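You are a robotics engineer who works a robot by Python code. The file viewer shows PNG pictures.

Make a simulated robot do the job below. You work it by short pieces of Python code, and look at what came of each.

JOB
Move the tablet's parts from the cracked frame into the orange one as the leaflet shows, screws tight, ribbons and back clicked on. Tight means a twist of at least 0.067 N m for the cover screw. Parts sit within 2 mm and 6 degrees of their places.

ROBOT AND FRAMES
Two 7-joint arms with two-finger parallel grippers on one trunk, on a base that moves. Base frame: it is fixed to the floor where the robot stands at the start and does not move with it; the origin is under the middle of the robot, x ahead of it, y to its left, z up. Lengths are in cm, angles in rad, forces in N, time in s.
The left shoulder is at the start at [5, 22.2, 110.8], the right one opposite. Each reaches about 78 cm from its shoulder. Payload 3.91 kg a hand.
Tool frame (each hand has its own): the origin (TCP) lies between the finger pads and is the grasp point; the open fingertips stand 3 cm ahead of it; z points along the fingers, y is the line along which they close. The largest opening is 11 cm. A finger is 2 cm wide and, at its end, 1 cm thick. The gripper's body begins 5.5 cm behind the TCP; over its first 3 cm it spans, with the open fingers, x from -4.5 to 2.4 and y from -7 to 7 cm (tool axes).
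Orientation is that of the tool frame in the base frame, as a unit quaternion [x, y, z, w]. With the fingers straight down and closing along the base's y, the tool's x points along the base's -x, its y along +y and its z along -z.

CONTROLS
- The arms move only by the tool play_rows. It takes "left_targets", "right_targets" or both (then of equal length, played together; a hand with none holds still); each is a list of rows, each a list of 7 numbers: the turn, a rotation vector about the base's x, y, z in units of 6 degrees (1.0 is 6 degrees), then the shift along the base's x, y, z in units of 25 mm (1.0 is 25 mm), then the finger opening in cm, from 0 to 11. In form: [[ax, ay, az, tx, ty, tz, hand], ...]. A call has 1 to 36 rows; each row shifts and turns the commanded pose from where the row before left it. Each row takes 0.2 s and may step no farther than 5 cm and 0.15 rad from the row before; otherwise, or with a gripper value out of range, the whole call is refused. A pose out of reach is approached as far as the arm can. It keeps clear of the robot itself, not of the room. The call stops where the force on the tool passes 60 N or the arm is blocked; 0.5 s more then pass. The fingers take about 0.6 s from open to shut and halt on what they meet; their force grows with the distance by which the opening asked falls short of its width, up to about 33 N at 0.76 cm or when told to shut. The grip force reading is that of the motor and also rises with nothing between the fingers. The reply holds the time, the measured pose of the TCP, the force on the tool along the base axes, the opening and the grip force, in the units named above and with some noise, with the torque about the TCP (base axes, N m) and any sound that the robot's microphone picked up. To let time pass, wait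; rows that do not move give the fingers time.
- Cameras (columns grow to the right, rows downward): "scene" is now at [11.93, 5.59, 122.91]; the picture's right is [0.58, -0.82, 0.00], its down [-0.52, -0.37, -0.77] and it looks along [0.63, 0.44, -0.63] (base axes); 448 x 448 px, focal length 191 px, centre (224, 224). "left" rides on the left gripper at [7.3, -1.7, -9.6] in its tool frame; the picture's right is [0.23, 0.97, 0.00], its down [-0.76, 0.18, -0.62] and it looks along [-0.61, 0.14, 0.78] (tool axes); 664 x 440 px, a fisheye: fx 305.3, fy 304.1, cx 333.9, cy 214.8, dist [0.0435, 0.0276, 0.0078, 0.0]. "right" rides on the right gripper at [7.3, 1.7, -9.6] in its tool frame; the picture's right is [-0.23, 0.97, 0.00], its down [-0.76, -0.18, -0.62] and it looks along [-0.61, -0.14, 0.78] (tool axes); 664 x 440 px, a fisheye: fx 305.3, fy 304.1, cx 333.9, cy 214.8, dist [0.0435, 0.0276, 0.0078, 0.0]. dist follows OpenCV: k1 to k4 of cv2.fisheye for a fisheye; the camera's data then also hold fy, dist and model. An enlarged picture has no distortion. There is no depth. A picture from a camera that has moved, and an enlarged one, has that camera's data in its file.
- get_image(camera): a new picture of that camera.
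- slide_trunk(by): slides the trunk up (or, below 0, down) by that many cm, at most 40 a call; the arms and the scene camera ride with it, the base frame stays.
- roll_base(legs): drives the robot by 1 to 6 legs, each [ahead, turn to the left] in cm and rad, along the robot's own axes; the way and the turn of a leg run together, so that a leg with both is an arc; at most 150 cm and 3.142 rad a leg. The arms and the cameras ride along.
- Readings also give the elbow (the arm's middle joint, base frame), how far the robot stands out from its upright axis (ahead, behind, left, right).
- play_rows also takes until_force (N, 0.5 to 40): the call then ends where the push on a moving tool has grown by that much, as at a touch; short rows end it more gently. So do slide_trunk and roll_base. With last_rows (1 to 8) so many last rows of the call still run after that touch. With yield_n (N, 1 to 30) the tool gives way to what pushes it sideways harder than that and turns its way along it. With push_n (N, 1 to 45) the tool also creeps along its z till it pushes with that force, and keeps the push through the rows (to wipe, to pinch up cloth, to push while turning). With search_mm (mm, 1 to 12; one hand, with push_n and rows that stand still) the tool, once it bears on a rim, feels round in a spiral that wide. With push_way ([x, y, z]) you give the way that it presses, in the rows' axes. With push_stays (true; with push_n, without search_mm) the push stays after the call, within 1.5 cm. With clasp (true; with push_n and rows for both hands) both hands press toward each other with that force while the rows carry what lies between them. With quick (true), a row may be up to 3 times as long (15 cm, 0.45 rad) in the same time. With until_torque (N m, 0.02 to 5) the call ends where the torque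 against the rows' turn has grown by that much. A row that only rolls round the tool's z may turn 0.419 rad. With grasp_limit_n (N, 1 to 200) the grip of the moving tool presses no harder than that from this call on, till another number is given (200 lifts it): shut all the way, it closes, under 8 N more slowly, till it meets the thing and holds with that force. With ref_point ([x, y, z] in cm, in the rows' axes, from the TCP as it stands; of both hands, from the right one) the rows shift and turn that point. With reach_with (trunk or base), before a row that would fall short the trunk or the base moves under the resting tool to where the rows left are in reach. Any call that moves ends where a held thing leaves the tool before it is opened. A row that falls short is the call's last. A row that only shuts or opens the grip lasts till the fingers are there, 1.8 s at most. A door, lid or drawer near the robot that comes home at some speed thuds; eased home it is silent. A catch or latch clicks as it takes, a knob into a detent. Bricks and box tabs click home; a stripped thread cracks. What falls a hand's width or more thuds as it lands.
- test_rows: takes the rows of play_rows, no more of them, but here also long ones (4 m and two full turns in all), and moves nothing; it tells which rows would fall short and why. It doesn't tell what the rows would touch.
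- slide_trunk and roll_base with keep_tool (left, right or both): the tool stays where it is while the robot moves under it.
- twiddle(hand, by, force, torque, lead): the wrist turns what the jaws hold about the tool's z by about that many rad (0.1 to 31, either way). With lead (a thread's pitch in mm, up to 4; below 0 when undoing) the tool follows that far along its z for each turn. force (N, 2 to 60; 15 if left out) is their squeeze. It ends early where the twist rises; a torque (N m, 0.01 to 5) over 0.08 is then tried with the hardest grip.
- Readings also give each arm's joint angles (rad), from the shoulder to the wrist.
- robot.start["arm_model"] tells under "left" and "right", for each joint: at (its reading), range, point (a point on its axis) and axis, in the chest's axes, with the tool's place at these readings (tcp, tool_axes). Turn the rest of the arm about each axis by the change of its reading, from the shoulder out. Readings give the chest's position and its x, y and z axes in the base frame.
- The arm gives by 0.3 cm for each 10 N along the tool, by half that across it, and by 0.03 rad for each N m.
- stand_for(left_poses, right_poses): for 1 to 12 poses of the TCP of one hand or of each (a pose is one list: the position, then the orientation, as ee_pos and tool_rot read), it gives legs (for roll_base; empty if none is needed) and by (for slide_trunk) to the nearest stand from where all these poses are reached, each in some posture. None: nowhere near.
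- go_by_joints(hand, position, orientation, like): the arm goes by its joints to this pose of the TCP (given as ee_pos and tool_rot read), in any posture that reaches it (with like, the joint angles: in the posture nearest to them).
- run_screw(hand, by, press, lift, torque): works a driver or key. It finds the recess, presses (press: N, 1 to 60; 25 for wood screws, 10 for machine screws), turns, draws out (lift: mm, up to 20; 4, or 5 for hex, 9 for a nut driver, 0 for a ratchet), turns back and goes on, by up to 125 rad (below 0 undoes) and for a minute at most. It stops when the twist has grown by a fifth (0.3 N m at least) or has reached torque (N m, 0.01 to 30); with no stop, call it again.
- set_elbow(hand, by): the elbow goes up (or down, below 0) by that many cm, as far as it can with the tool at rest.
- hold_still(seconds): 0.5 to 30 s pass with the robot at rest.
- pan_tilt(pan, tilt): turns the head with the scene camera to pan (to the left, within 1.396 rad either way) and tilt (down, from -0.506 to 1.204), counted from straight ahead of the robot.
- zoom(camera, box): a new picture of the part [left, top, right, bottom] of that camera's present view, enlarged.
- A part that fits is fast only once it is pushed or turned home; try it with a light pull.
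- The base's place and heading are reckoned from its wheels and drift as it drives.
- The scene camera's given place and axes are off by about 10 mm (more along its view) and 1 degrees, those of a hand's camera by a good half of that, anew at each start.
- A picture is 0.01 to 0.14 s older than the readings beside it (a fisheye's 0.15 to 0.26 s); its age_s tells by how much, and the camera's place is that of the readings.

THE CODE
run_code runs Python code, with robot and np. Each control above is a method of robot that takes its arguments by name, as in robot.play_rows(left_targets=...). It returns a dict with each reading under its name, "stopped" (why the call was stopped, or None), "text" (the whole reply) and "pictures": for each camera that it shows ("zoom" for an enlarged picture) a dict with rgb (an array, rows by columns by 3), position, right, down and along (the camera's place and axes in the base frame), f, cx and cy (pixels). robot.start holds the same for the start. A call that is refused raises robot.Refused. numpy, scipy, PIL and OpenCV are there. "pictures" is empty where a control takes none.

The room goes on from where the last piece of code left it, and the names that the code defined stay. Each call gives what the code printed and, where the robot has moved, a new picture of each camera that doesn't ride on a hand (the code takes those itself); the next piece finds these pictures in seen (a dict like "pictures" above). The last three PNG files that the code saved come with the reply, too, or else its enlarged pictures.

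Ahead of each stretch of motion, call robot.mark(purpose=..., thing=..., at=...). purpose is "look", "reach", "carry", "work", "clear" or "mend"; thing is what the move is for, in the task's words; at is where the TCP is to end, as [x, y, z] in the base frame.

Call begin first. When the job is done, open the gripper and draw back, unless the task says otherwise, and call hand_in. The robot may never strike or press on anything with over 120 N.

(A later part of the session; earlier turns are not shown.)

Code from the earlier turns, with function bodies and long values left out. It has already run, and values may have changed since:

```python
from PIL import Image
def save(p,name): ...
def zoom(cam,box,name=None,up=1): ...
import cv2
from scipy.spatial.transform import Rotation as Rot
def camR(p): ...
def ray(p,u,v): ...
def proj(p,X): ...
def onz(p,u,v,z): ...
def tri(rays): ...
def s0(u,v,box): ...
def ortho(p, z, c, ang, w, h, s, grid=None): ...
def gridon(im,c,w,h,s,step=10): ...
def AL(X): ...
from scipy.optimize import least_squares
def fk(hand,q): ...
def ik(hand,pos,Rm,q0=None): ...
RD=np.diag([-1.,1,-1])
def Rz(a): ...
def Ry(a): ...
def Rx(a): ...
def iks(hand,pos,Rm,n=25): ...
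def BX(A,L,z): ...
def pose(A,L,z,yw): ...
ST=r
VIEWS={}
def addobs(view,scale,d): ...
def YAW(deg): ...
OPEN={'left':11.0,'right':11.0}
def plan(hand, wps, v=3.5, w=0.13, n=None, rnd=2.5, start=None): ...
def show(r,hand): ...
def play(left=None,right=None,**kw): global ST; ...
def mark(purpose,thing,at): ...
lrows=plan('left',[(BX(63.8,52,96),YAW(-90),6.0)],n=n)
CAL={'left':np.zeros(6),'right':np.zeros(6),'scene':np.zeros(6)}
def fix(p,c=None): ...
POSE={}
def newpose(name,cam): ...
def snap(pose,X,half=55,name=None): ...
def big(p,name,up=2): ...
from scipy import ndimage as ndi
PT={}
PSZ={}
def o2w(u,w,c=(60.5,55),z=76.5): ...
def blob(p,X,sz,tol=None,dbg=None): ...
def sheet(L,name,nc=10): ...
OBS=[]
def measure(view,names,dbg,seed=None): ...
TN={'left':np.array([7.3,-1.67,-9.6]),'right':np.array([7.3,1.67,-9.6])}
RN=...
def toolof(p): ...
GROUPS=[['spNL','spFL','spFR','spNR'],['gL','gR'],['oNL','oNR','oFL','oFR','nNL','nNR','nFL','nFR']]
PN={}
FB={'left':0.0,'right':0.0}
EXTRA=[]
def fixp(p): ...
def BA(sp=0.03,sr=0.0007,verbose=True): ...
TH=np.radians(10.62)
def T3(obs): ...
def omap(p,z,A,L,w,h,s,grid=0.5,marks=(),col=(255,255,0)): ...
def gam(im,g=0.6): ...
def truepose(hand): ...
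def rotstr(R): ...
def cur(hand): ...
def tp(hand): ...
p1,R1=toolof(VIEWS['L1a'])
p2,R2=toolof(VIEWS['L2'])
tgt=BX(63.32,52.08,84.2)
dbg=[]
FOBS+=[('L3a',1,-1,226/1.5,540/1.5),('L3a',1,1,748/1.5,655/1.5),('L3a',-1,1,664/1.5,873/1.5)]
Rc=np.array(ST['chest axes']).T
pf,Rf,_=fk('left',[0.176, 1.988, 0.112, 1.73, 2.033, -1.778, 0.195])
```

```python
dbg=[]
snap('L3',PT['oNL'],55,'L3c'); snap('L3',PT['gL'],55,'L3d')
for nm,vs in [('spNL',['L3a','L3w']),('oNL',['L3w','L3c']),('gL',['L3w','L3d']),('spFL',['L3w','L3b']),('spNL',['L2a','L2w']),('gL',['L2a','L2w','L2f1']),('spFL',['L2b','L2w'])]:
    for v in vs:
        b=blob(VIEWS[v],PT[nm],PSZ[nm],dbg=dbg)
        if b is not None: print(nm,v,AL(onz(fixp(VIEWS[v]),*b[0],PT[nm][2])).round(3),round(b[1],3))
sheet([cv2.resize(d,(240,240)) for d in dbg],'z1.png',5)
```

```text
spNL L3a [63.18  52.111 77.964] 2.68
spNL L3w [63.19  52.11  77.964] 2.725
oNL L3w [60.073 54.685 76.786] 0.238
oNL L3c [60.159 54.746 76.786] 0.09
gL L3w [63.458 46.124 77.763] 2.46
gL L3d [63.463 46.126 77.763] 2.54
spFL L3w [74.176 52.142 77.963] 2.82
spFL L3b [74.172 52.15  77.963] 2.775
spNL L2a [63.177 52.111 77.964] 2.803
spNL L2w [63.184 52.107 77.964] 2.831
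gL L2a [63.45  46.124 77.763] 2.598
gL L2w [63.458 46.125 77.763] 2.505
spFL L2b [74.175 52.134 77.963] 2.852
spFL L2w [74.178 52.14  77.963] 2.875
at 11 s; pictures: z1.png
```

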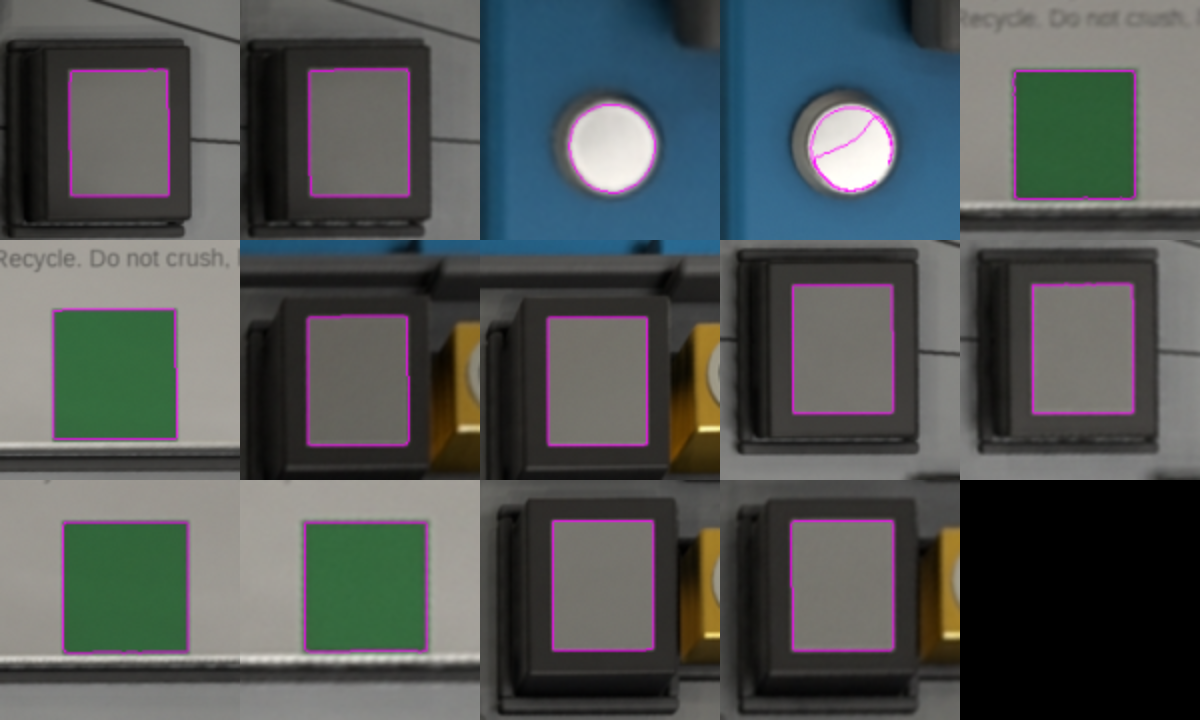

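```python
def BXv(P):
    P=np.asarray(P,float); return P@Rz(TH).T
def samp(pf,Q,sig=0.0):
    # Q: points in bench coordinates (...,3); returns colours, valid
    q=proj(pf,BXv(Q)); im=pf['rgb'].astype(np.float32); H,W=im.shape[:2]
    sh=q.shape[:-1]; q=q.reshape(-1,2)-0.5
    ok=(q[:,0]>1)&(q[:,0]<W-2)&(q[:,1]>1)&(q[:,1]<H-2)
    c=np.stack([ndi.map_coordinates(im[...,k],[q[:,1],q[:,0]],order=1,mode='nearest') for k in range(3)],-1)
    return c.reshape(*sh,3),ok.reshape(sh)
def edge1(pf,c,nrm,half,srch,feat=None,step=0.004):
    t=np.arange(-srch,srch+1e-9,step); tn=np.array([-nrm[1],nrm[0],0]); s=np.linspace(-half,half,15)
    Q=c+t[:,None,None]*nrm+s[None,:,None]*tn; col,ok=samp(pf,Q)
    if not ok.all(): return None
    pr=np.median(col if feat is None else feat(col),axis=1); pr=pr.reshape(len(t),-1)
    px=np.linalg.norm(BXv(c)-pf['position'])/pf['f']
    g=np.linalg.norm(ndi.gaussian_filter1d(pr,max(1.0*px/step,2),axis=0,order=1),axis=1); i=int(g.argmax())
    lo=i; hi=i
    while lo>0 and g[lo-1]>0.5*g[i]: lo-=1
    while hi<len(t)-1 and g[hi+1]>0.5*g[i]: hi+=1
    if lo==0 or hi==len(t)-1: return None
    w=g[lo:hi+1]-0.5*g[i]; return float((t[lo:hi+1]*w).sum()/w.sum())
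blueness=lambda c:255*(c[...,2]-c[...,0])/(c.sum(-1)+10)
def fitrect(pf,c,ha,hl,srch=0.2,ang=0.0,it=2):
    c=np.array(c,float)
    for k in range(it):
        ea=np.array([np.cos(ang),np.sin(ang),0]); el=np.array([-np.sin(ang),np.cos(ang),0]); E=[]
        for n,t,h,g in [(ea,el,ha,hl),(-ea,-el,ha,hl),(el,-ea,hl,ha),(-el,ea,hl,ha)]:
            e=[edge1(pf,c+n*h+t*g*0.42*sg,n,g*0.35,srch) for sg in(1,-1)]
            if None in e: return None
            E.append((np.mean(e),-(e[0]-e[1])/(0.84*g)))
        c=c+ea*(E[0][0]-E[1][0])/2+el*(E[2][0]-E[3][0])/2; ha+=(E[0][0]+E[1][0])/2; hl+=(E[2][0]+E[3][0])/2; ang+=np.median([e[1] for e in E]); srch=min(srch,0.12)
    return c,ha,hl,ang
def fitcirc(pf,c,r,srch=0.12,feat=None,it=2):
    c=np.array(c,float)
    for k in range(it):
        A=[];b=[]
        for a in np.arange(16)*np.pi/8:
            n=np.array([np.cos(a),np.sin(a),0]); e=edge1(pf,c+n*r,n,r*0.12,srch,feat)
            if e is not None: A.append([n[0],n[1],1]); b.append(e)
        if len(b)<10: return None
        A=np.array(A);b=np.array(b); s=least_squares(lambda x:A@x-b,np.zeros(3),loss='soft_l1',f_scale=0.01).x
        c[:2]+=s[:2]; r+=s[2]
    return c,r
SHAPE={k:('r',0.96,0.76) for k in('spNL','spFL','spFR','spNR')}
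SHAPE.update(gL=('r',0.83,0.78),gR=('r',0.83,0.78),red=('r',0.72,0.92),pur=('c',0.5),goldlens=('c',0.47),whlens=('c',0.26))
SHAPE.update({k:('d',0.33) for k in PT if k[0] in 'on'})
def mfit(view,nm,c=None,srch=None):
    pf=fixp(VIEWS[view]); c=AL(PT[nm]) if c is None else c; s=SHAPE[nm]
    return fitrect(pf,c,s[1],s[2],srch or 0.22) if s[0]=='r' else fitcirc(pf,c,s[1],srch or (0.18 if s[0]=='d' else 0.11),blueness if s[0]=='d' else None)
def measure(view,names,verbose=True):
    out=[]
    for nm in names:
        f=mfit(view,nm); OBS[:]=[o for o in OBS if not(o[0]==view and o[1]==nm)]
        if f is None: out.append(nm+':miss'); continue
        OBS.append((view,nm,*proj(fixp(VIEWS[view]),BXv(f[0])))); out.append('%s:%s'%(nm,np.round(np.r_[f[0][:2]-AL(PT[nm])[:2],f[1:]],3).tolist()))
    if verbose: print(view,' '.join(out))
old=[k for k in PT if k[0]!='n']; new=[k for k in PT if k[0]=='n']
OBS.clear()
measure('L1a',old); measure('L1b',new); measure('L2w',old+['nNL','nFL']); measure('S1a',old+['nNL']); measure('S1b',new); measure('L3a',['spNL']); measure('L3b',['spFL','goldlens']); measure('L3d',['gL']); measure('L3c',['oNL'])
BA(sp=0.09,sr=0.002)
```

```text
L1a spNL:[0.005, 0.001, 0.953, 0.756, 0.005] spFL:[-0.001, 0.003, 0.958, 0.756, 0.006] spFR:[0.002, -0.002, 0.96, 0.754, 0.003] spNR:[0.006, -0.001, 0.949, 0.748, 0.005] gL:[-0.072, -0.003, 0.893, 0.779, 0.003] gR:[-0.066, -0.0, 0.893, 0.78, 0.003] pur:[-0.001, -0.003, 0.492] red:[0.001, 0.006, 0.713, 0.902, 0.004] goldlens:[-0.003, -0.001, 0.469] whlens:[0.002, -0.003, 0.283] oNL:[-0.004, -0.051, 0.346] oNR:[0.012, 0.014, 0.339] oFL:[-0.028, 0.003, 0.354] oFR:[0.0, 0.009, 0.346]
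L1b nNL:[0.018, 0.012, 0.352] nNR:[0.014, 0.008, 0.345] nFL:[-0.037, 0.006, 0.346] nFR:[-0.038, 0.003, 0.344]
L2w spNL:[0.006, 0.002, 0.948, 0.745, 0.005] spFL:[-0.002, 0.0, 0.958, 0.75, 0.005] spFR:[-0.0, -0.003, 0.961, 0.758, 0.003] spNR:[0.003, -0.002, 0.953, 0.757, 0.004] gL:[-0.066, -0.003, 0.887, 0.78, 0.003] gR:[-0.065, -0.0, 0.89, 0.778, 0.002] pur:[-0.009, 0.011, 0.495] red:[0.003, -0.002, 0.71, 0.908, 0.004] goldlens:[0.003, -0.001, 0.475] whlens:[-0.002, -0.005, 0.283] oNL:[-0.001, -0.025, 0.343] oNR:[0.013, 0.022, 0.361] oFL:[-0.022, 0.011, 0.351] oFR:[-0.013, 0.023, 0.341] nNL:[0.018, 0.021, 0.371] nFL:[-0.05, 0.02, 0.362]
S1a spNL:[0.013, 0.001, 0.962, 0.773, 0.008] spFL:[0.007, 0.004, 0.961, 0.772, 0.013] spFR:[-0.004, -0.009, 0.961, 0.768, 0.014] spNR:[0.003, -0.005, 0.959, 0.766, 0.004] gL:[0.014, -0.002, 0.806, 0.773, 0.003] gR:[0.011, -0.002, 0.809, 0.775, 0.002] pur:[-0.002, -0.005, 0.501] red:[0.007, 0.007, 0.707, 0.916, 0.002] goldlens:[0.0, 0.0, 0.47] whlens:[0.001, 0.003, 0.272] oNL:[-0.003, -0.062, 0.338] oNR:[0.015, -0.022, 0.358] oFL:[-0.045, -0.022, 0.335] oFR:[-0.049, -0.037, 0.342] nNL:[0.004, -0.006, 0.357]
S1b nNL:[0.01, -0.008, 0.345] nNR:[0.001, 0.017, 0.345] nFL:[-0.075, -0.023, 0.332] nFR:[-0.084, -0.023, 0.326]
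L3a spNL:[0.005, 0.005, 0.94, 0.738, 0.005]
L3b spFL:[-0.0, 0.006, 0.953, 0.746, 0.005] goldlens:[0.002, 0.007, 0.483]
L3d gL:[-0.0, 0.0, 0.836, 0.787, 0.003]
L3c oNL:[0.011, -0.016, 0.337]
L1a rms mm 0.05 max oNL 0.17
L1b rms mm 0.03 max nFR 0.05
L2w rms mm 0.04 max nNL 0.1
L3a rms mm 0.1 max spNL 0.13
L3b rms mm 0.02 max goldlens 0.03
L3c rms mm 0.17 max oNL 0.22
L3d rms mm 0.19 max gL 0.26
S1a rms mm 0.16 max gR 0.38
S1b rms mm 0.15 max nFR 0.3
  finger F1 1 -1 [-0.03  0.08]
  finger F1 -1 -1 [ 0.07 -0.2 ]
  finger F2 1 1 [-0.1  -0.09]
  finger F2 -1 1 [-0.09  0.08]
  finger L2f1 1 -1 [ 0.01 -0.  ]
  finger L2f2 1 1 [ 0.4  -0.09]
  finger L2f2 -1 1 [-0.03 -0.14]
  finger L3a 1 -1 [-0.05  0.17]
  finger L3a 1 1 [-0.03 -0.15]
  finger L3a -1 1 [-0.07  0.51]
left [-0.175 -0.157  0.51   0.002  0.001  0.   ] +- [0.031 0.026 0.06  0.002 0.002 0.002]
right [-0.  0.  0. -0. -0.  0.] +- [0.4   0.4   0.6   0.008 0.008 0.008]
scene [ 0.352  0.204 -0.704 -0.008  0.005  0.011] +- [0.222 0.192 0.236 0.003 0.003 0.003]
fb {'left': np.float64(0.07293997834366121), 'right': np.float64(0.0)} cost 26.817424108581314
L1 [-0.004 -0.027  0.006] [-0.031  0.012  0.109]
L2 [-0.125 -0.033 -0.147] [-0.036  0.027  0.01 ]
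L3 [0.132 0.072 0.131] [ 0.046 -0.055 -0.106]
S1 [ 0.    -0.008  0.002] [-0.004  0.008 -0.013]
gL [63.406 46.083 77.674] [0.078 0.067 0.155]
gR [63.42  38.471 77.673] [0.083 0.086 0.155]
goldlens [74.222 49.917 78.013] [0.1   0.069 0.156]
nFL [77.38  26.679 76.648] [0.139 0.13  0.162]
nFR [77.47   1.772 76.647] [0.19  0.244 0.162]
nNL [60.159 26.624 76.649] [0.098 0.133 0.162]
nNR [60.215  1.703 76.648] [0.148 0.25  0.162]
oFL [77.311 54.739 76.648] [0.112 0.079 0.163]
oFR [77.382 29.877 76.648] [0.134 0.118 0.162]
oNL [60.075 54.703 76.647] [0.078 0.066 0.162]
oNR [60.151 29.823 76.648] [0.093 0.121 0.162]
pur [66.759 32.565 77.75 ] [0.096 0.105 0.157]
red [70.062 32.573 77.762] [0.104 0.104 0.157]
spFL [74.216 52.118 77.863] [0.099 0.069 0.156]
spFR [74.273 32.483 77.861] [0.117 0.105 0.156]
spNL [63.193 52.089 77.862] [0.076 0.062 0.156]
spNR [63.252 32.453 77.863] [0.09  0.106 0.156]
whlens [74.267 34.69  77.912] [0.113 0.098 0.156]
at 11 s; pictures: none, as the robot has not moved
```

```python
greenness=lambda c:255*(2*c[...,1]-c[...,0]-c[...,2])/(c.sum(-1)+10)
def fitrect(pf,c,ha,hl,srch=0.2,ang=0.0,it=2,feat=None):
    c=np.array(c,float)
    for k in range(it):
        ea=np.array([np.cos(ang),np.sin(ang),0]); el=np.array([-np.sin(ang),np.cos(ang),0]); E=[]
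        for n,t,h,g in [(ea,el,ha,hl),(-ea,-el,ha,hl),(el,-ea,hl,ha),(-el,ea,hl,ha)]:
            e=[edge1(pf,c+n*h+t*g*0.42*sg,n,g*0.35,srch,feat) for sg in(1,-1)]
            if None in e: return None
            E.append((np.mean(e),-(e[0]-e[1])/(0.84*g)))
        c=c+ea*(E[0][0]-E[1][0])/2+el*(E[2][0]-E[3][0])/2; ha+=(E[0][0]+E[1][0])/2; hl+=(E[2][0]+E[3][0])/2; ang+=np.median([e[1] for e in E]); srch=min(srch,0.12)
    return c,ha,hl,ang
def mfit(view,nm,c=None,srch=None):
    pf=fixp(VIEWS[view]); c=AL(PT[nm]) if c is None else c; s=SHAPE[nm]
    return fitrect(pf,c,s[1],s[2],srch or 0.22,feat=greenness if nm in('gL','gR') else None) if s[0]=='r' else fitcirc(pf,c,s[1],srch or (0.18 if s[0]=='d' else 0.11),blueness if s[0]=='d' else None)
for v in('L1a','L2w','S1a'): measure(v,['gL','gR'])
measure('L3d',['gL'])
# pose prior: mean of the camera's reported pose and the TCP reading
def prior(pose):
    P=POSE[pose]
    if P['cam']=='scene': return np.zeros(6)
    p,R=toolof(P['full']); dw=0.35*Rot.from_matrix(P['R']@R.T).as_rotvec()
    return np.r_[0.5*(P['pos']-p)+np.cross(dw,P['full']['position']-p),dw]
for k in('L1','L2','L3'): print(k,prior(k).round(4),PN[k].round(4))
BA(sp=0.09,sr=0.002,verbose=False)
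def tool(pose):
    P=POSE[pose]; p=dict(P['full']); d=PN.get(pose,np.zeros(6)); R=Rot.from_rotvec(d[3:]).as_matrix()@camR(p)@RN[p['cam']].T
    return np.array(p['position'])+d[:3]-R@TN[p['cam']],R
def st(pose): 
    p,R=tool(pose); print(pose,'tool',AL(p).round(3),rotstr(R),'tip',AL(p+3*R[:,2]).round(3)); return p,R,0
for k in('spNL','spFL','gL','oNL','oNR','nNR'): print(k,AL(PT[k]).round(3))
s=st('L3'); tgt=PT['spNL']+[0,0,2.5]
r=play(plan('left',[(tgt,YAW(-90+0.17),3.4)],v=1.5,start=s),until_force=4)
newpose('L4','left'); snap('L4',PT['spNL'],60,'L4a'); snap('L4',PT['spFL'],60,'L4b'); snap('L4',PT['oNL'],55,'L4c'); snap('L4',PT['gL'],55,'L4d')
PN['L4']=prior('L4'); st('L4')
big(VIEWS['L4a'],'z1.png',1.5)
measure('L4a',['spNL']); measure('L4b',['spFL']); measure('L4c',['oNL']); measure('L4d',['gL'])
```

```text
L1a gL:[0.052, 0.001, 0.805, 0.75, 0.003] gR:[0.061, 0.001, 0.805, 0.754, 0.003]
L2w gL:[0.056, 0.002, 0.801, 0.755, 0.002] gR:[0.065, 0.004, 0.798, 0.742, 0.002]
S1a gL:[0.012, -0.007, 0.793, 0.728, 0.004] gR:[0.023, -0.009, 0.793, 0.731, 0.003]
L3d gL:[0.027, 0.001, 0.832, 0.78, 0.002]
L1 [ 0.015 -0.053  0.073 -0.    -0.     0.001] [-0.004 -0.027  0.006 -0.001  0.     0.002]
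L2 [-0.035 -0.071 -0.014  0.     0.    -0.   ] [-0.125 -0.033 -0.147 -0.001  0.001  0.   ]
L3 [ 0.082 -0.065 -0.013  0.    -0.    -0.001] [ 0.133  0.072  0.131  0.001 -0.001 -0.002]
spNL [63.198 52.113 77.918]
spFL [74.205 52.144 77.917]
gL [63.46  46.115 77.718]
oNL [60.087 54.72  76.714]
oNR [60.154 29.884 76.715]
nNR [60.219  1.858 76.715]
L3 tool [63.17  51.996 84.337] [ -0.04   0.36 -89.98] tip [63.157 52.007 81.337]
left t 13.6 AL [63.1  52.2  80.51] rot [ -0.15  -0.24 -90.07] F [1.6, 0.5, 0.6] T [-0.03, 0.01, 0.01] open 3.47 grip 0.0 stop stopped in row 5 (left hand): the force on the tool changed by as much as was asked; the commanded pose now lies on the row's line, as far along as the tool got
   >> left joints allow a turn about the tool's z of: [1.396, -4.538] | stopped in row 5 (left hand): the force on the tool changed by as much as was asked; the commanded pose now lies on the row's line, as far along as the tool got
L4 tool [63.162 52.259 80.486] [ -0.08  -0.14 -90.06] tip [63.164 52.251 77.486]
L4a spNL:[0.079, -0.111, 0.95, 0.746, 0.005]
L4b spFL:[0.165, -0.121, 0.962, 0.751, 0.003]
L4c oNL:[0.059, -0.076, 0.338]
L4d gL:[0.075, -0.149, 0.837, 0.782, 0.002]
at 14 s; pictures: scene, z1.png
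```

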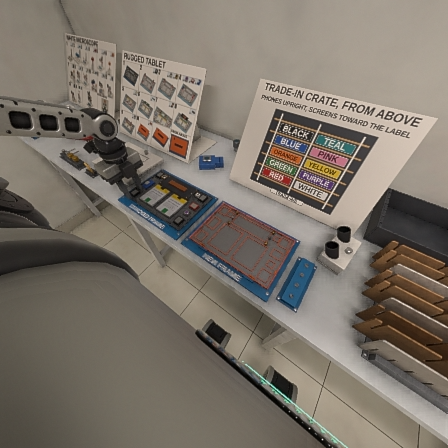

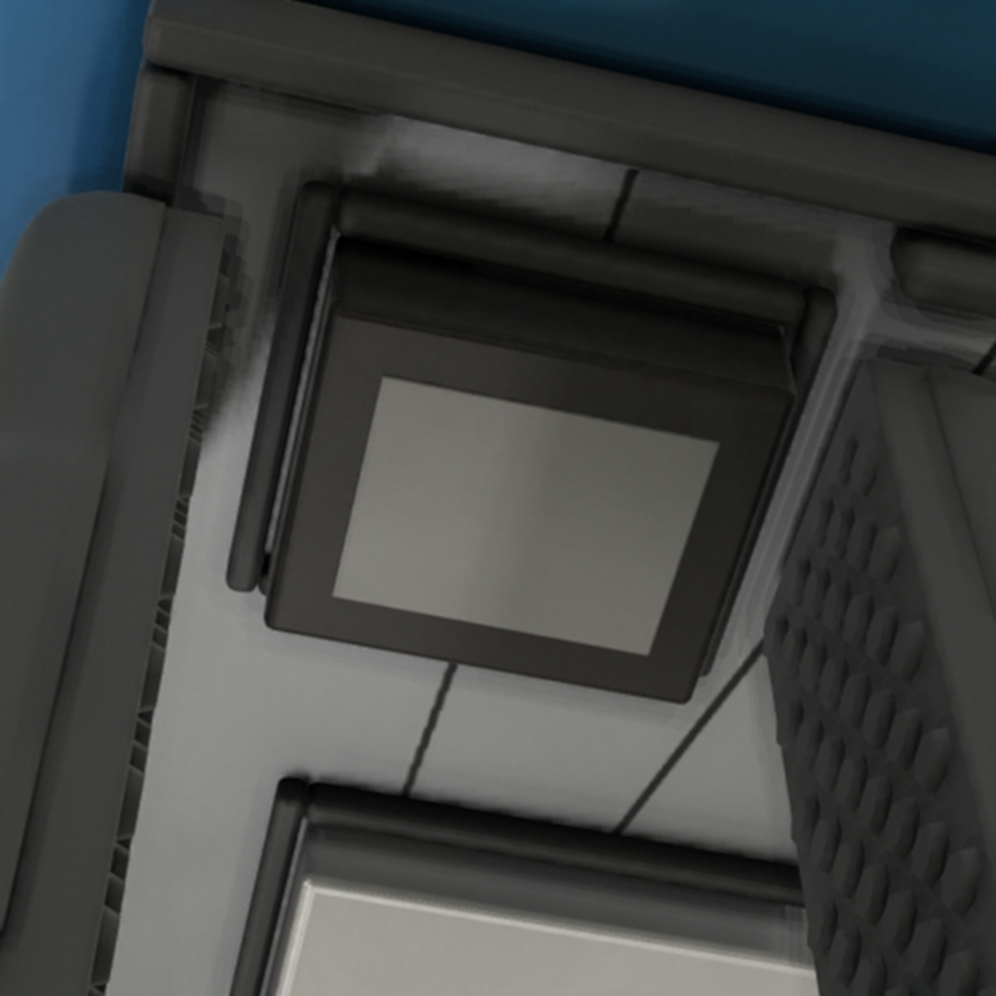

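```python
def BA(sp=0.06,sr=0.0015,verbose=True,free=None):
    names=sorted({o[1] for o in OBS}); poses=sorted({VIEWS[o[0]]['pose'] for o in OBS}); cams=['left','right','scene']
    PR=np.array([prior(p) for p in poses])
    x0=np.r_[np.concatenate([CAL[c] for c in cams]),np.concatenate([PT[n] for n in names]),np.concatenate([PN.get(p,PR[i]) for i,p in enumerate(poses)]),FB['left'],FB['right']]
    ni={n:i for i,n in enumerate(names)}; pi={n:i for i,n in enumerate(poses)}
    views=sorted({o[0] for o in OBS}); byv={v:[o for o in OBS if o[0]==v] for v in views}
    base={v:(np.array(VIEWS[v]['position']),camR(VIEWS[v])) for v in set(views)|{f[0] for f in FOBS}}
    IDX={v:[ni[o[1]] for o in byv[v]] for v in views}
    UV={v:(np.array([o[2:4] for o in byv[v]])-[VIEWS[v]['cx'],VIEWS[v]['cy']])/VIEWS[v]['f'] for v in views}
    SG={v:np.array([0.02 if o[1] in GROUPS[2] else 0.008 for o in byv[v]])*(2.5 if VIEWS[v]['cam']=='scene' else 1) for v in views}
    X0=np.array([PT[n] for n in names])
    def un(x): return {c:x[6*i:6*i+6] for i,c in enumerate(cams)},x[18:18+3*len(names)].reshape(-1,3),x[18+3*len(names):-2].reshape(-1,6),{'left':x[-2],'right':x[-1]}
    def f(x,rep=False):
        C,X,D,fb=un(x); res=[]; RC={c:Rot.from_rotvec(C[c][3:]).as_matrix() for c in cams}; RDs=Rot.from_rotvec(D[:,3:]).as_matrix()
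        for v in views:
            p=VIEWS[v]; o,R=base[v]; j=pi[p['pose']]; o2=o+R@C[p['cam']][:3]+D[j,:3]; R2=RDs[j]@R@RC[p['cam']]
            c=(X[IDX[v]]-o2)@R2; e=c[:,:2]-UV[v]*c[:,2:]
            res.append((e/SG[v][:,None]).ravel())
            if rep and np.abs(e).max()>0.025: print(v,'rms mm',(10*np.sqrt((e**2).mean())).round(2),'max',byv[v][int(np.abs(e).max(1).argmax())][1],(10*np.abs(e).max()).round(2))
        for v,sx,sy,u,w in FOBS:
            p=VIEWS[v]; h=p['cam']; Xf=np.array([sx*0.98,sy*(POSE[p['pose']]['open']/2+fb[h]),3.0])
            c=(Xf-TN[h]-RN[h]@C[h][:3])@(RN[h]@RC[h]); e=(c[:2]/c[2]-(np.array([u,w])-[p['cx'],p['cy']])/p['f'])*c[2]; res.append(e/0.025)
        for g in GROUPS:
            z=np.array([X[ni[n],2] for n in g if n in ni])
            if len(z)>1: res.append((z-z.mean())/0.01)
        for fn in EXTRA: res.append(np.atleast_1d(fn({n:X[ni[n]] for n in names})))
        for c in cams: res.append(C[c]/(np.array([.4,.4,.6,.008,.008,.008])*(1.8 if c=='scene' else 1)))
        res.append(((D-PR)/np.array([sp]*3+[sr]*3)).ravel()); res.append(np.array(list(fb.values()))/0.1)
        res.append(((X-X0)/20).ravel())
        return np.concatenate(res)
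    s=least_squares(f,x0,loss='soft_l1',f_scale=2.0,x_scale='jac',max_nfev=25); C,X,D,fb=un(s.x)
    for c in cams: CAL[c]=C[c].copy()
    for n in names: PT[n]=X[ni[n]].copy()
    for n in poses: PN[n]=D[pi[n]].copy()
    FB.update(fb)
    if verbose:
        f(s.x,True); sd=np.sqrt(np.diag(np.linalg.inv(s.jac.T@s.jac))); Cs,Xs,_,fs=un(sd)
        for c in cams: print(c,CAL[c].round(4),'+-',Cs[c].round(4))
        print('fb',fb,'cost',s.cost)
        for n in poses: print(n,(PN[n]-PR[pi[n]])[:3].round(3),np.degrees((PN[n]-PR[pi[n]])[3:]).round(3))
        for n in names: print(n,AL(PT[n]).round(3),Xs[ni[n]].round(3))
BA(); st('L4')
Image.fromarray(np.hstack([gam(omap(VIEWS[v],77.3,62.8,52.5,5,5,130)) for v in('L4a','L3a')])).save('z2.png')
p=snap('S2',BX(63,52,78),37); big(p,'z1.png',2)
```

```text
left [-0.193 -0.166  0.496  0.001  0.002  0.   ] +- [0.027 0.021 0.057 0.001 0.002 0.002]
right [ 0. -0.  0.  0.  0. -0.] +- [0.4   0.4   0.6   0.008 0.008 0.008]
scene [ 0.435  0.193 -0.591 -0.007  0.004  0.013] +- [0.166 0.136 0.166 0.002 0.002 0.003]
fb {'left': np.float64(0.07676313177484557), 'right': np.float64(0.0)} cost 14.885856804956028
L1 [-0.001 -0.033 -0.013] [-0.016  0.013  0.   ]
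L2 [-0.045 -0.012 -0.055] [-0.011  0.051 -0.02 ]
L3 [0.089 0.073 0.165] [ 0.023 -0.105  0.014]
L4 [-0.03  -0.015 -0.036] [-0.006  0.032  0.009]
S1 [ 0.001 -0.004  0.001] [-0.001  0.005 -0.007]
gL [63.483 46.05  77.767] [0.044 0.044 0.084]
gR [63.502 38.443 77.766] [0.051 0.054 0.084]
goldlens [74.242 49.878 78.116] [0.056 0.047 0.086]
nFL [77.377 26.666 76.762] [0.088 0.085 0.089]
nFR [77.442  1.827 76.762] [0.138 0.152 0.089]
nNL [60.181 26.619 76.762] [0.07  0.081 0.089]
nNR [60.228  1.768 76.763] [0.121 0.152 0.089]
oFL [77.328 54.696 76.762] [0.064 0.054 0.089]
oFR [77.382 29.859 76.762] [0.083 0.078 0.089]
oNL [60.113 54.661 76.76 ] [0.044 0.042 0.089]
oNR [60.172 29.813 76.762] [0.065 0.074 0.089]
pur [66.774 32.543 77.853] [0.062 0.066 0.086]
red [70.073 32.55  77.867] [0.066 0.066 0.086]
spFL [74.234 52.077 77.969] [0.055 0.047 0.085]
spFR [74.28  32.459 77.967] [0.072 0.069 0.085]
spNL [63.223 52.05  77.969] [0.042 0.04  0.084]
spNR [63.27  32.433 77.968] [0.06  0.066 0.085]
whlens [74.275 34.663 78.019] [0.069 0.065 0.086]
L4 tool [63.125 52.25  80.448] [ -0.1   -0.12 -90.05] tip [63.125 52.243 77.448]
at 14 s; pictures: z2.png, z1.png
```

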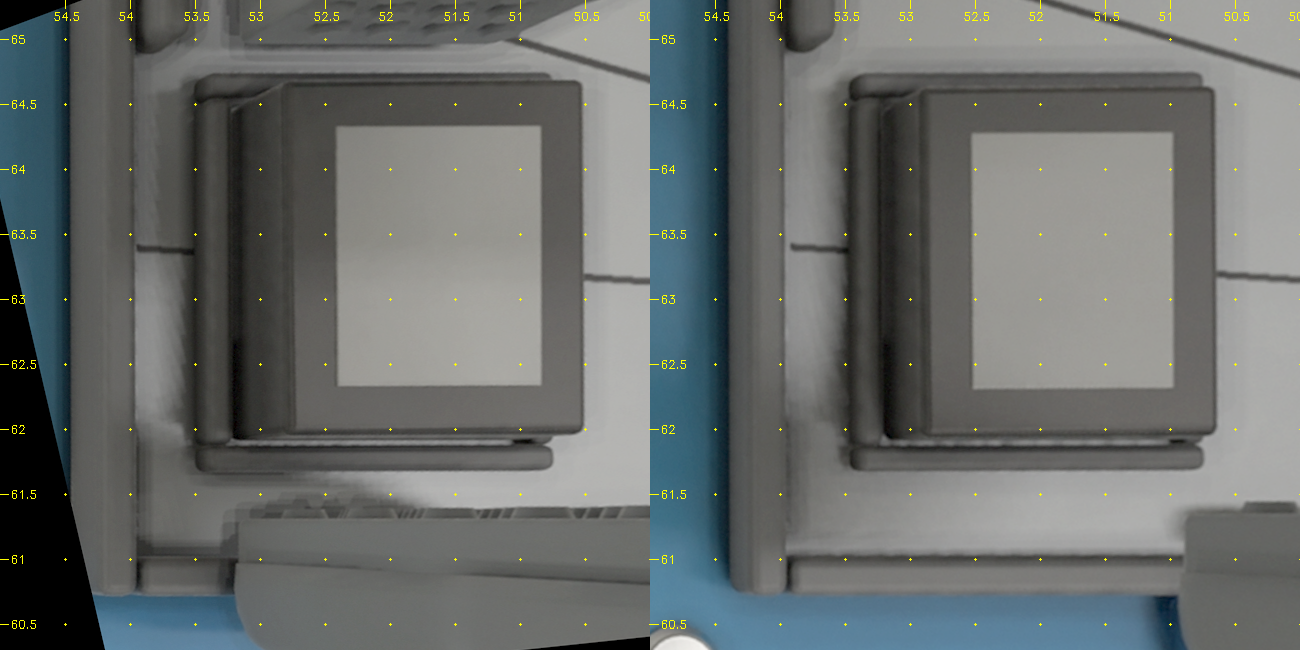

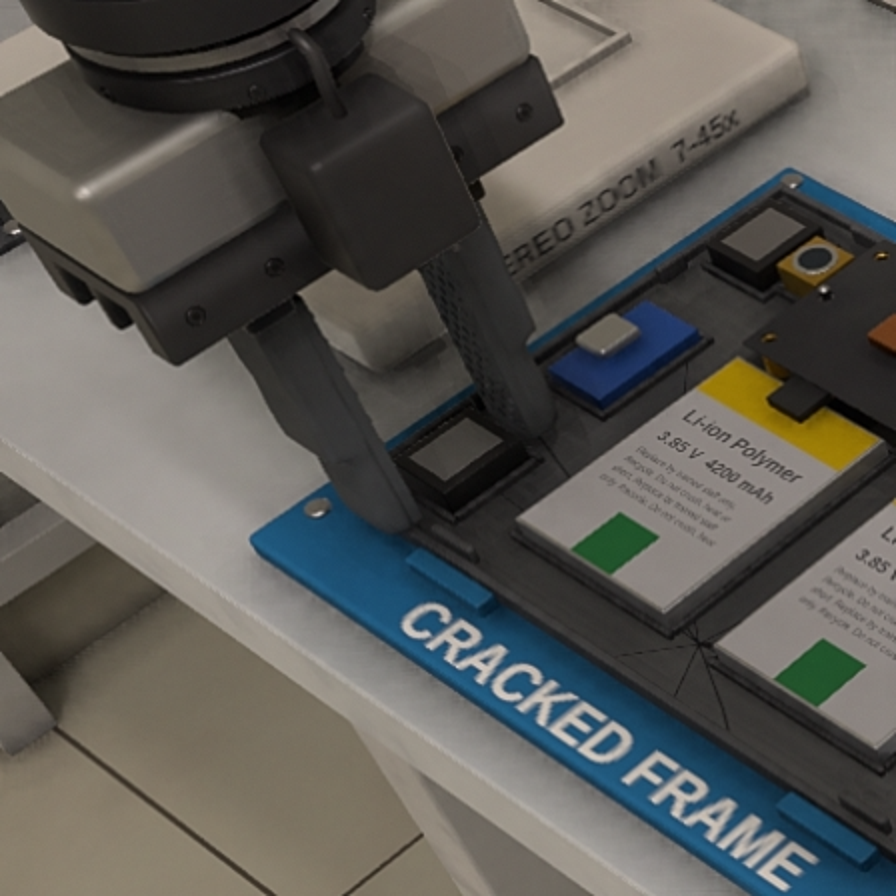

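```python
def row(dA=0,dL=0,dz=0,o=None,rot=(0,0,0),hand='left'):
    return [*(Rz(TH)@np.array(rot,float)/6).tolist(),*(BX(dA,dL,dz)/2.5).tolist(),float(OPEN[hand] if o is None else o)]
r=play([row(0.10,-0.2,0.1),row(o=0)],grasp_limit_n=12)
def loc(pose,verbose=True,sp=0.06,sr=0.0015,extra=None):
    obs=[o for o in OBS if VIEWS[o[0]]['pose']==pose]; pr=prior(pose)
    def f(d):
        PN[pose]=d; res=[(d-pr)/np.array([sp]*3+[sr]*3)]
        for v,nm,u,w in obs:
            pf=fixp(VIEWS[v]); c=(PT[nm]-pf['position'])@camR(pf); res.append((c[:2]-(np.array([u,w])-[pf['cx'],pf['cy']])/pf['f']*c[2])/(0.02 if nm in GROUPS[2] else 0.008))
        if extra is not None: res.append(extra())
        return np.concatenate(res)
    s=least_squares(f,pr,loss='soft_l1',f_scale=2.0); PN[pose]=s.x
    if verbose: print('loc',pose,'n',len(obs),'shift',(s.x-pr)[:3].round(3),'res max',np.abs(s.fun[6:]).max().round(1) if len(s.fun)>6 else None)
    return st(pose)
def visible(pose,X,m=8):
    full=POSE[pose]['full']; u,v=proj(fixp(full),X); return m<u<664-m and m<v<285
def look(pose,names,hand='left',half=55):
    newpose(pose,hand); PN[pose]=prior(pose)
    for nm in names:
        if visible(pose,PT[nm]): snap(pose,PT[nm],half,pose+nm); measure(pose+nm,[nm],verbose=False)
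    return loc(pose)
s=look('L5',['spFL','oNL','gL','goldlens','oFL']); snap('L5',PT['spNL'],60,'L5a'); big(VIEWS['L5a'],'z1.png',1.5)
f=mfit('L5a','spNL'); print(f, AL(PT['spNL']))
```

```text
left t 15.0 AL [63.23 52.03 80.42] rot [ -0.14  -0.11 -89.66] F [0.6, -0.2, -0.8] T [0.02, -0.04, -0.04] open 2.55 grip 9.8 stop None
   >> left joints allow a turn about the tool's z of: [1.396, -4.538]
loc L5 n 5 shift [-0.04  -0.058 -0.024] res max 0.4
L5 tool [63.217 52.005 80.45 ] [ -0.15  -0.1  -89.63] tip [63.215 51.996 77.45 ]
(array([63.214, 52.046, 77.969]), np.float64(0.9425389691954361), np.float64(0.7428089518162805), np.float64(0.009100371216211905)) [63.223 52.05  77.969]
at 15 s; pictures: scene, z1.png
```

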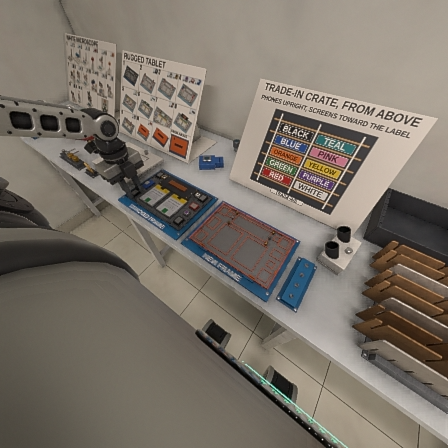

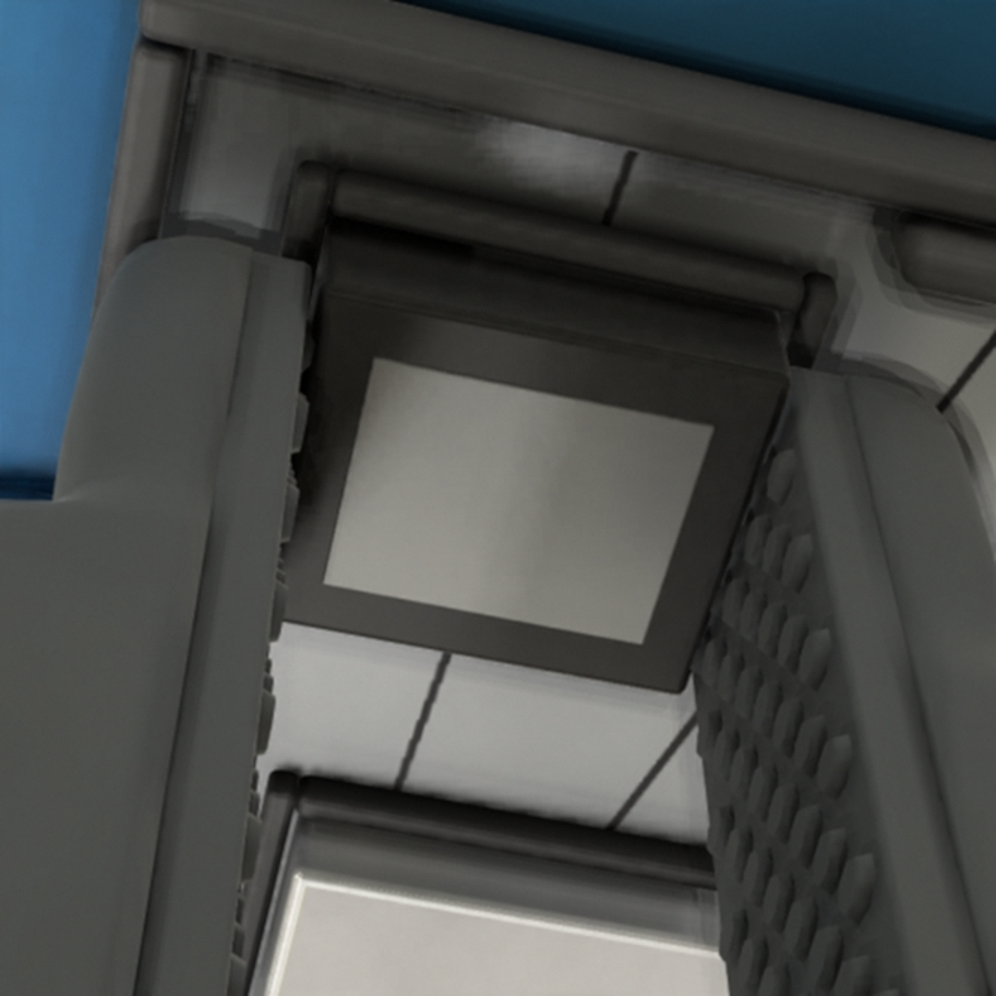

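```python
HELD={}
def grasped(pose,c,ang):
    p,R=tool(pose); HELD['p']=R.T@(BXv(c)-p); HELD['R']=R.T@Rz(TH+ang); print('held at',HELD['p'].round(3),'ang',np.degrees(ang).round(2))
grasped('L5',f[0],f[3])
SH=np.mean([PT['n'+k]-PT['o'+k] for k in('NL','NR','FL','FR')],0); print(AL(SH))
dest=s[0]+SH
mark('carry','near-left speaker',dest)
r=play(plan('left',[(s[0]+[0,0,4.0],None,None),(dest+[0,0,4.0],None,None),(dest+[0,0,2.5],YAW(-89.85),None)],v=3.5,rnd=2.0,start=s))
s=look('L6',['nNL','nFL'])
snap('L6',BX(68,21,77),150,'L6w'); snap('L6',BX(63,24,77.5),65,'L6a'); snap('L6',BX(69,23,77.2),65,'L6b'); snap('L6',BX(74,22,77.2),65,'L6c')
big(VIEWS['L6w'],'z1.png'); big(VIEWS['L6a'],'z2.png',1.5)
```

```text
held at [ 0.048 -0.001  2.481] ang 0.52
[  0.058 -28.038   0.001]
left t 17.8 AL [63.52 24.01 83.03] rot [ -0.    -0.   -90.07] F [-0.4, -0.4, 0.3] T [0.01, -0.02, 0.03] open 2.55 grip 9.8 stop None
   >> left joints allow a turn about the tool's z of: [2.443, -3.665]
loc L6 n 2 shift [-0.034 -0.109  0.307] res max 1.4
L6 tool [63.461 23.915 83.325] [  0.03   0.03 -89.91] tip [63.461 23.917 80.325]
at 18 s; pictures: scene, z1.png, z2.png
```

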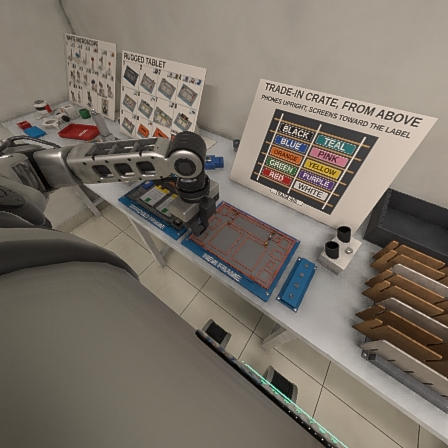

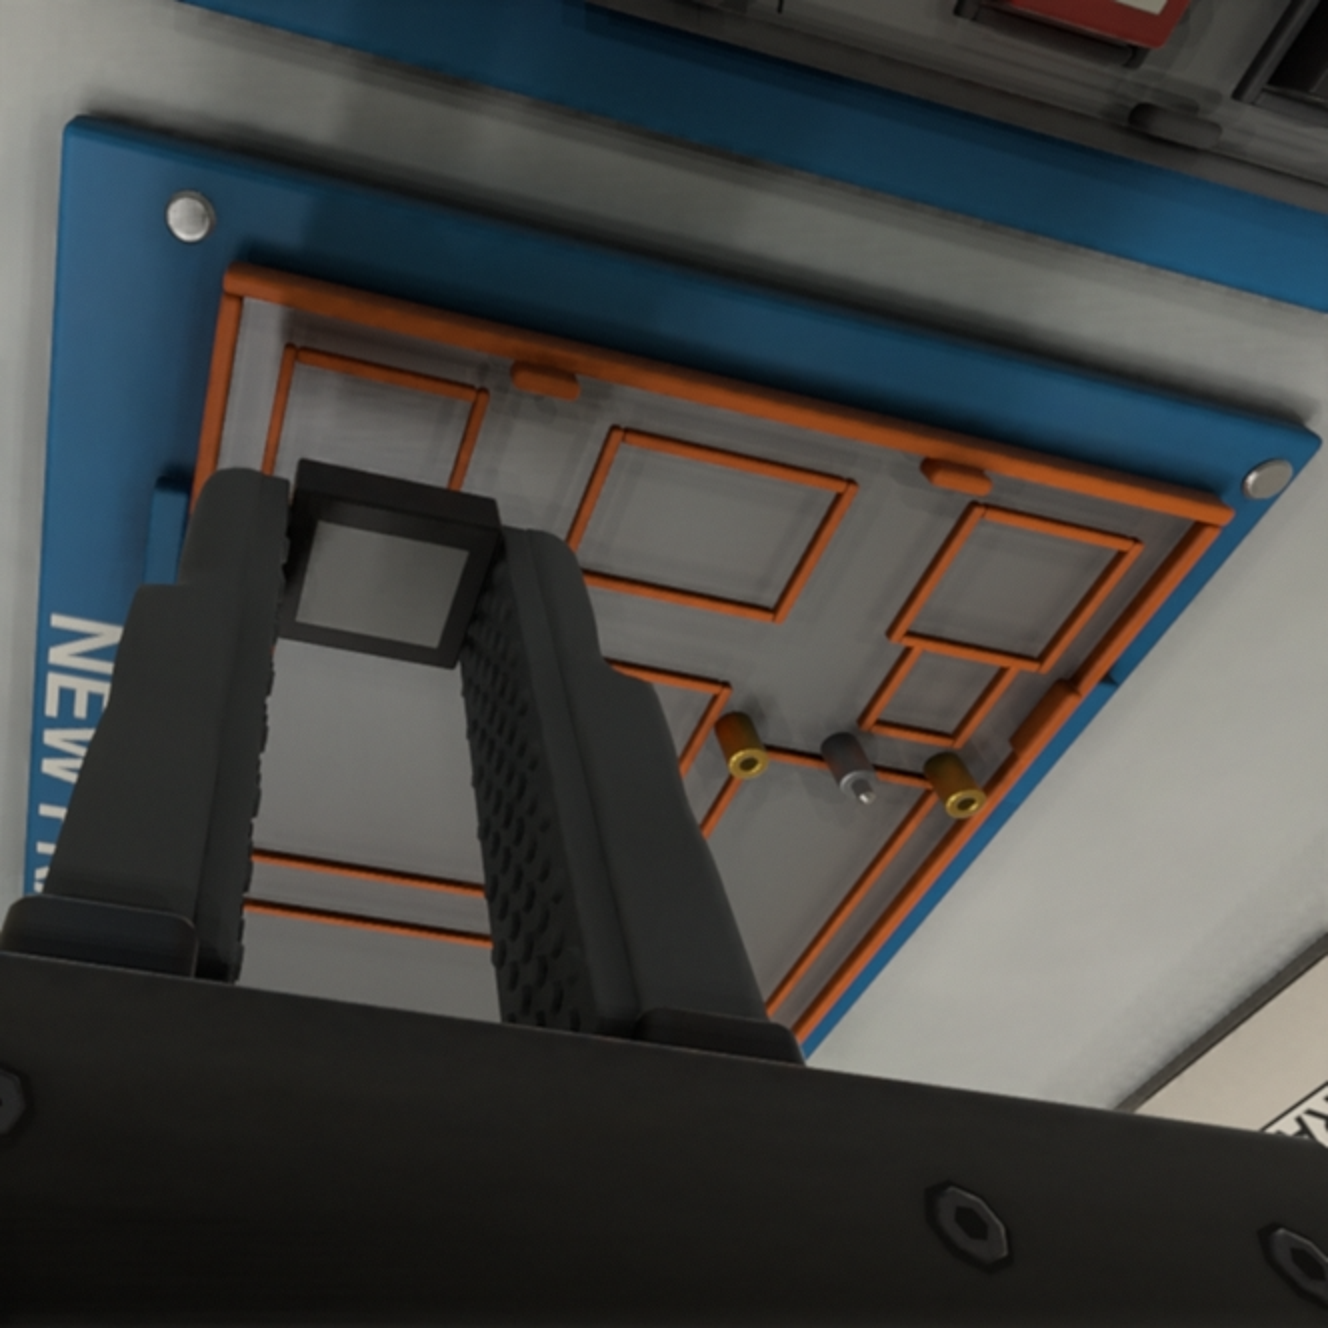

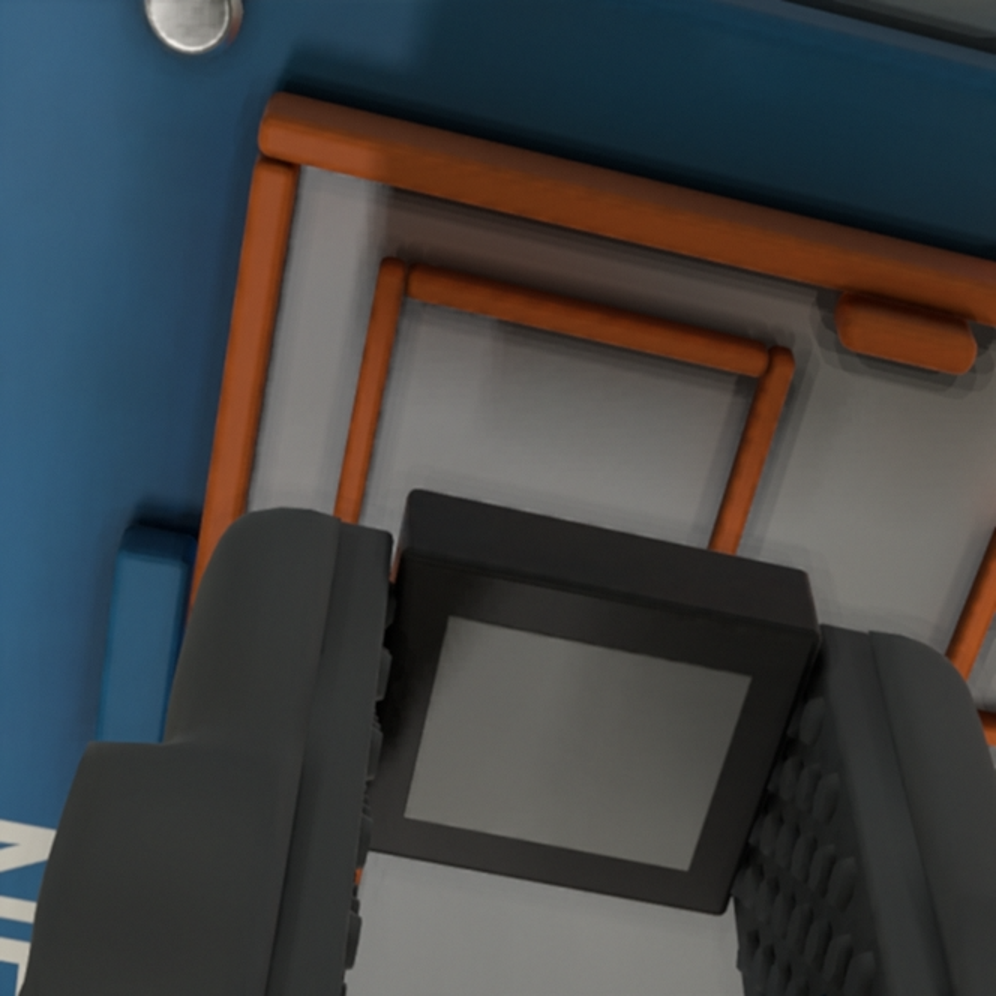

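```python
orangeness=lambda c:(c[...,0]-c[...,2])/(c.sum(-1)+15)
FR={'phi':0.0025,'z':77.15,'A':68.78,'L':14.22}
def F2B(a,l,z=None,fr=None):
    fr=fr or FR; c,s_=np.cos(fr['phi']),np.sin(fr['phi']); a=np.asarray(a,float); l=np.asarray(l,float)
    return np.stack([fr['A']+c*a-s_*l,fr['L']+s_*a+c*l,(fr['z'] if z is None else z)+0*a],-1)
def B2F(Q,fr=None):
    fr=fr or FR; c,s_=np.cos(fr['phi']),np.sin(fr['phi']); d=np.asarray(Q)[...,:2]-[fr['A'],fr['L']]
    return np.stack([c*d[...,0]+s_*d[...,1],-s_*d[...,0]+c*d[...,1]],-1)
PK={}
for nm,k,ha,hl in [('spNL','spNL',1.43,1.23),('spFL','spFL',1.43,1.23),('spFR','spFR',1.43,1.23),('spNR','spNR',1.43,1.23),('gold','goldlens',.93,.93),('white','whlens',.75,.75),('red','red',1.13,1.35),('pur','pur',.85,.85)]:
    PK[nm]=np.r_[B2F(AL(PT[k]+SH)),ha,hl]
PK['blue']=np.array([0,9.75,1.93,1.23]); PK['batL']=np.array([-2.3,3.8,4.03,3.03]); PK['batR']=np.array([-2.3,-3.8,4.03,3.03]); PK['board']=np.array([4.75,0,1.93,5.63])
ROBS={}
def rimobs(view,pockets=None,srch=0.3,skip=()):
    pf=fixp(VIEWS[view]); out=[]; t=np.arange(-0.55,0.551,0.01); cam=AL(pf['position'])
    for nm in (pockets or PK):
        a,l,ha,hl=PK[nm]
        for ax,sg in[(0,1),(0,-1),(1,1),(1,-1)]:
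            if (nm,ax,sg) in[('gold',1,1),('spFL',1,-1),('white',1,-1),('spFR',1,1)] or (nm,ax,sg) in skip: continue
            g=hl if ax==0 else ha; n=max(2,int(round(g*2/0.9)))
            for u in np.linspace(-g+0.5,g-0.5,n):
                s_=np.linspace(-.12,.12,5)
                if ax==0: Q=F2B(a+sg*ha+t[:,None]+0*s_,l+u+s_[None,:]+0*t[:,None])
                else: Q=F2B(a+u+s_[None,:]+0*t[:,None],l+sg*hl+t[:,None]+0*s_)
                q=proj(pf,BXv(Q[55,2]))
                if not(0<q[0]<pf['rgb'].shape[1] and 0<q[1]<pf['rgb'].shape[0]): continue
                col,ok=samp(pf,Q)
                if not ok[20:90].all(): continue
                cm=col.mean(1); o=ndi.gaussian_filter1d(orangeness(cm),1.0); w=np.abs(t)<srch; i=np.where(w)[0][o[w].argmax()]
                if o[i]<0.3: continue
                th=0.5*(o[i]+0.04); lo=i; hi=i
                while lo>0 and o[lo]>th: lo-=1
                while hi<len(t)-1 and o[hi]>th: hi+=1
                if lo<8 or hi>len(t)-9 or not ok[lo-6:hi+7].all(): continue
                t0=np.interp(th,[o[lo],o[lo+1]],[t[lo],t[lo+1]]); t1=np.interp(th,[o[hi],o[hi-1]],[t[hi],t[hi-1]])
                c=Q[55,2]; tn=abs(c[ax]-cam[ax])/(cam[2]-c[2]); we=0.155+0.13*tn
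                if not(0.8*we<t1-t0<we+0.09): continue
                if max(o[lo-7],o[hi+7])>0.2: continue
                tc=(t0+t1)/2; X=F2B(a+sg*ha+tc,l+u) if ax==0 else F2B(a+u,l+sg*hl+tc)
                out.append((nm,ax,sg,*proj(pf,BXv(X)),tc,t1-t0,tn))
    ROBS[view]=out; return out
def rimres(view,pf=None,fr=None,pk=None):
    pf=pf or fixp(VIEWS[view]); fr=fr or FR; pk=pk or PK; ob=ROBS[view]
    if not ob: return np.zeros(0)
    uv=np.array([o[3:5] for o in ob]); d=np.c_[(uv-[pf['cx'],pf['cy']])/pf['f'],np.ones(len(ob))]@camR(pf).T
    X=pf['position']+d*((fr['z']-pf['position'][2])/d[:,2])[:,None]; F=B2F(X@Rz(TH),fr)
    return np.array([F[i,o[1]]-(pk[o[0]][o[1]]+o[2]*pk[o[0]][2+o[1]]) for i,o in enumerate(ob)])
def drawrims(view,name=None,up=2):
    p=VIEWS[view]; im=cv2.resize(np.asarray(p['rgb']).astype(np.uint8),None,fx=up,fy=up,interpolation=cv2.INTER_CUBIC); e=rimres(view)
    for o,x in zip(ROBS[view],e): cv2.circle(im,(int(o[3]*up),int(o[4]*up)),3,(0,255,0) if abs(x)<0.03 else (255,0,255),-1)
    if name: Image.fromarray(im).save(name)
    return im
for v in('L1b','L6w','L6a','L6b','L6c','S1b'):
    o=rimobs(v); e=rimres(v); print(v,len(o),'rms',np.sqrt((e**2).mean()).round(3), 'width fit',np.polyfit([x[7] for x in o],[x[6] for x in o],1).round(3))
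drawrims('L1b','z1.png'); drawrims('L6w','z2.png')
```

```text
L1b 152 rms 0.048 width fit [0.005 0.236]
L6w 56 rms 0.052 width fit [0.138 0.173]
L6a 7 rms 0.028 width fit [0.225 0.18 ]
L6b 30 rms 0.036 width fit [0.198 0.172]
L6c 37 rms 0.046 width fit [0.194 0.172]
S1b 92 rms 0.052 width fit [0.099 0.238]
at 18 s; pictures: z1.png, z2.png
```

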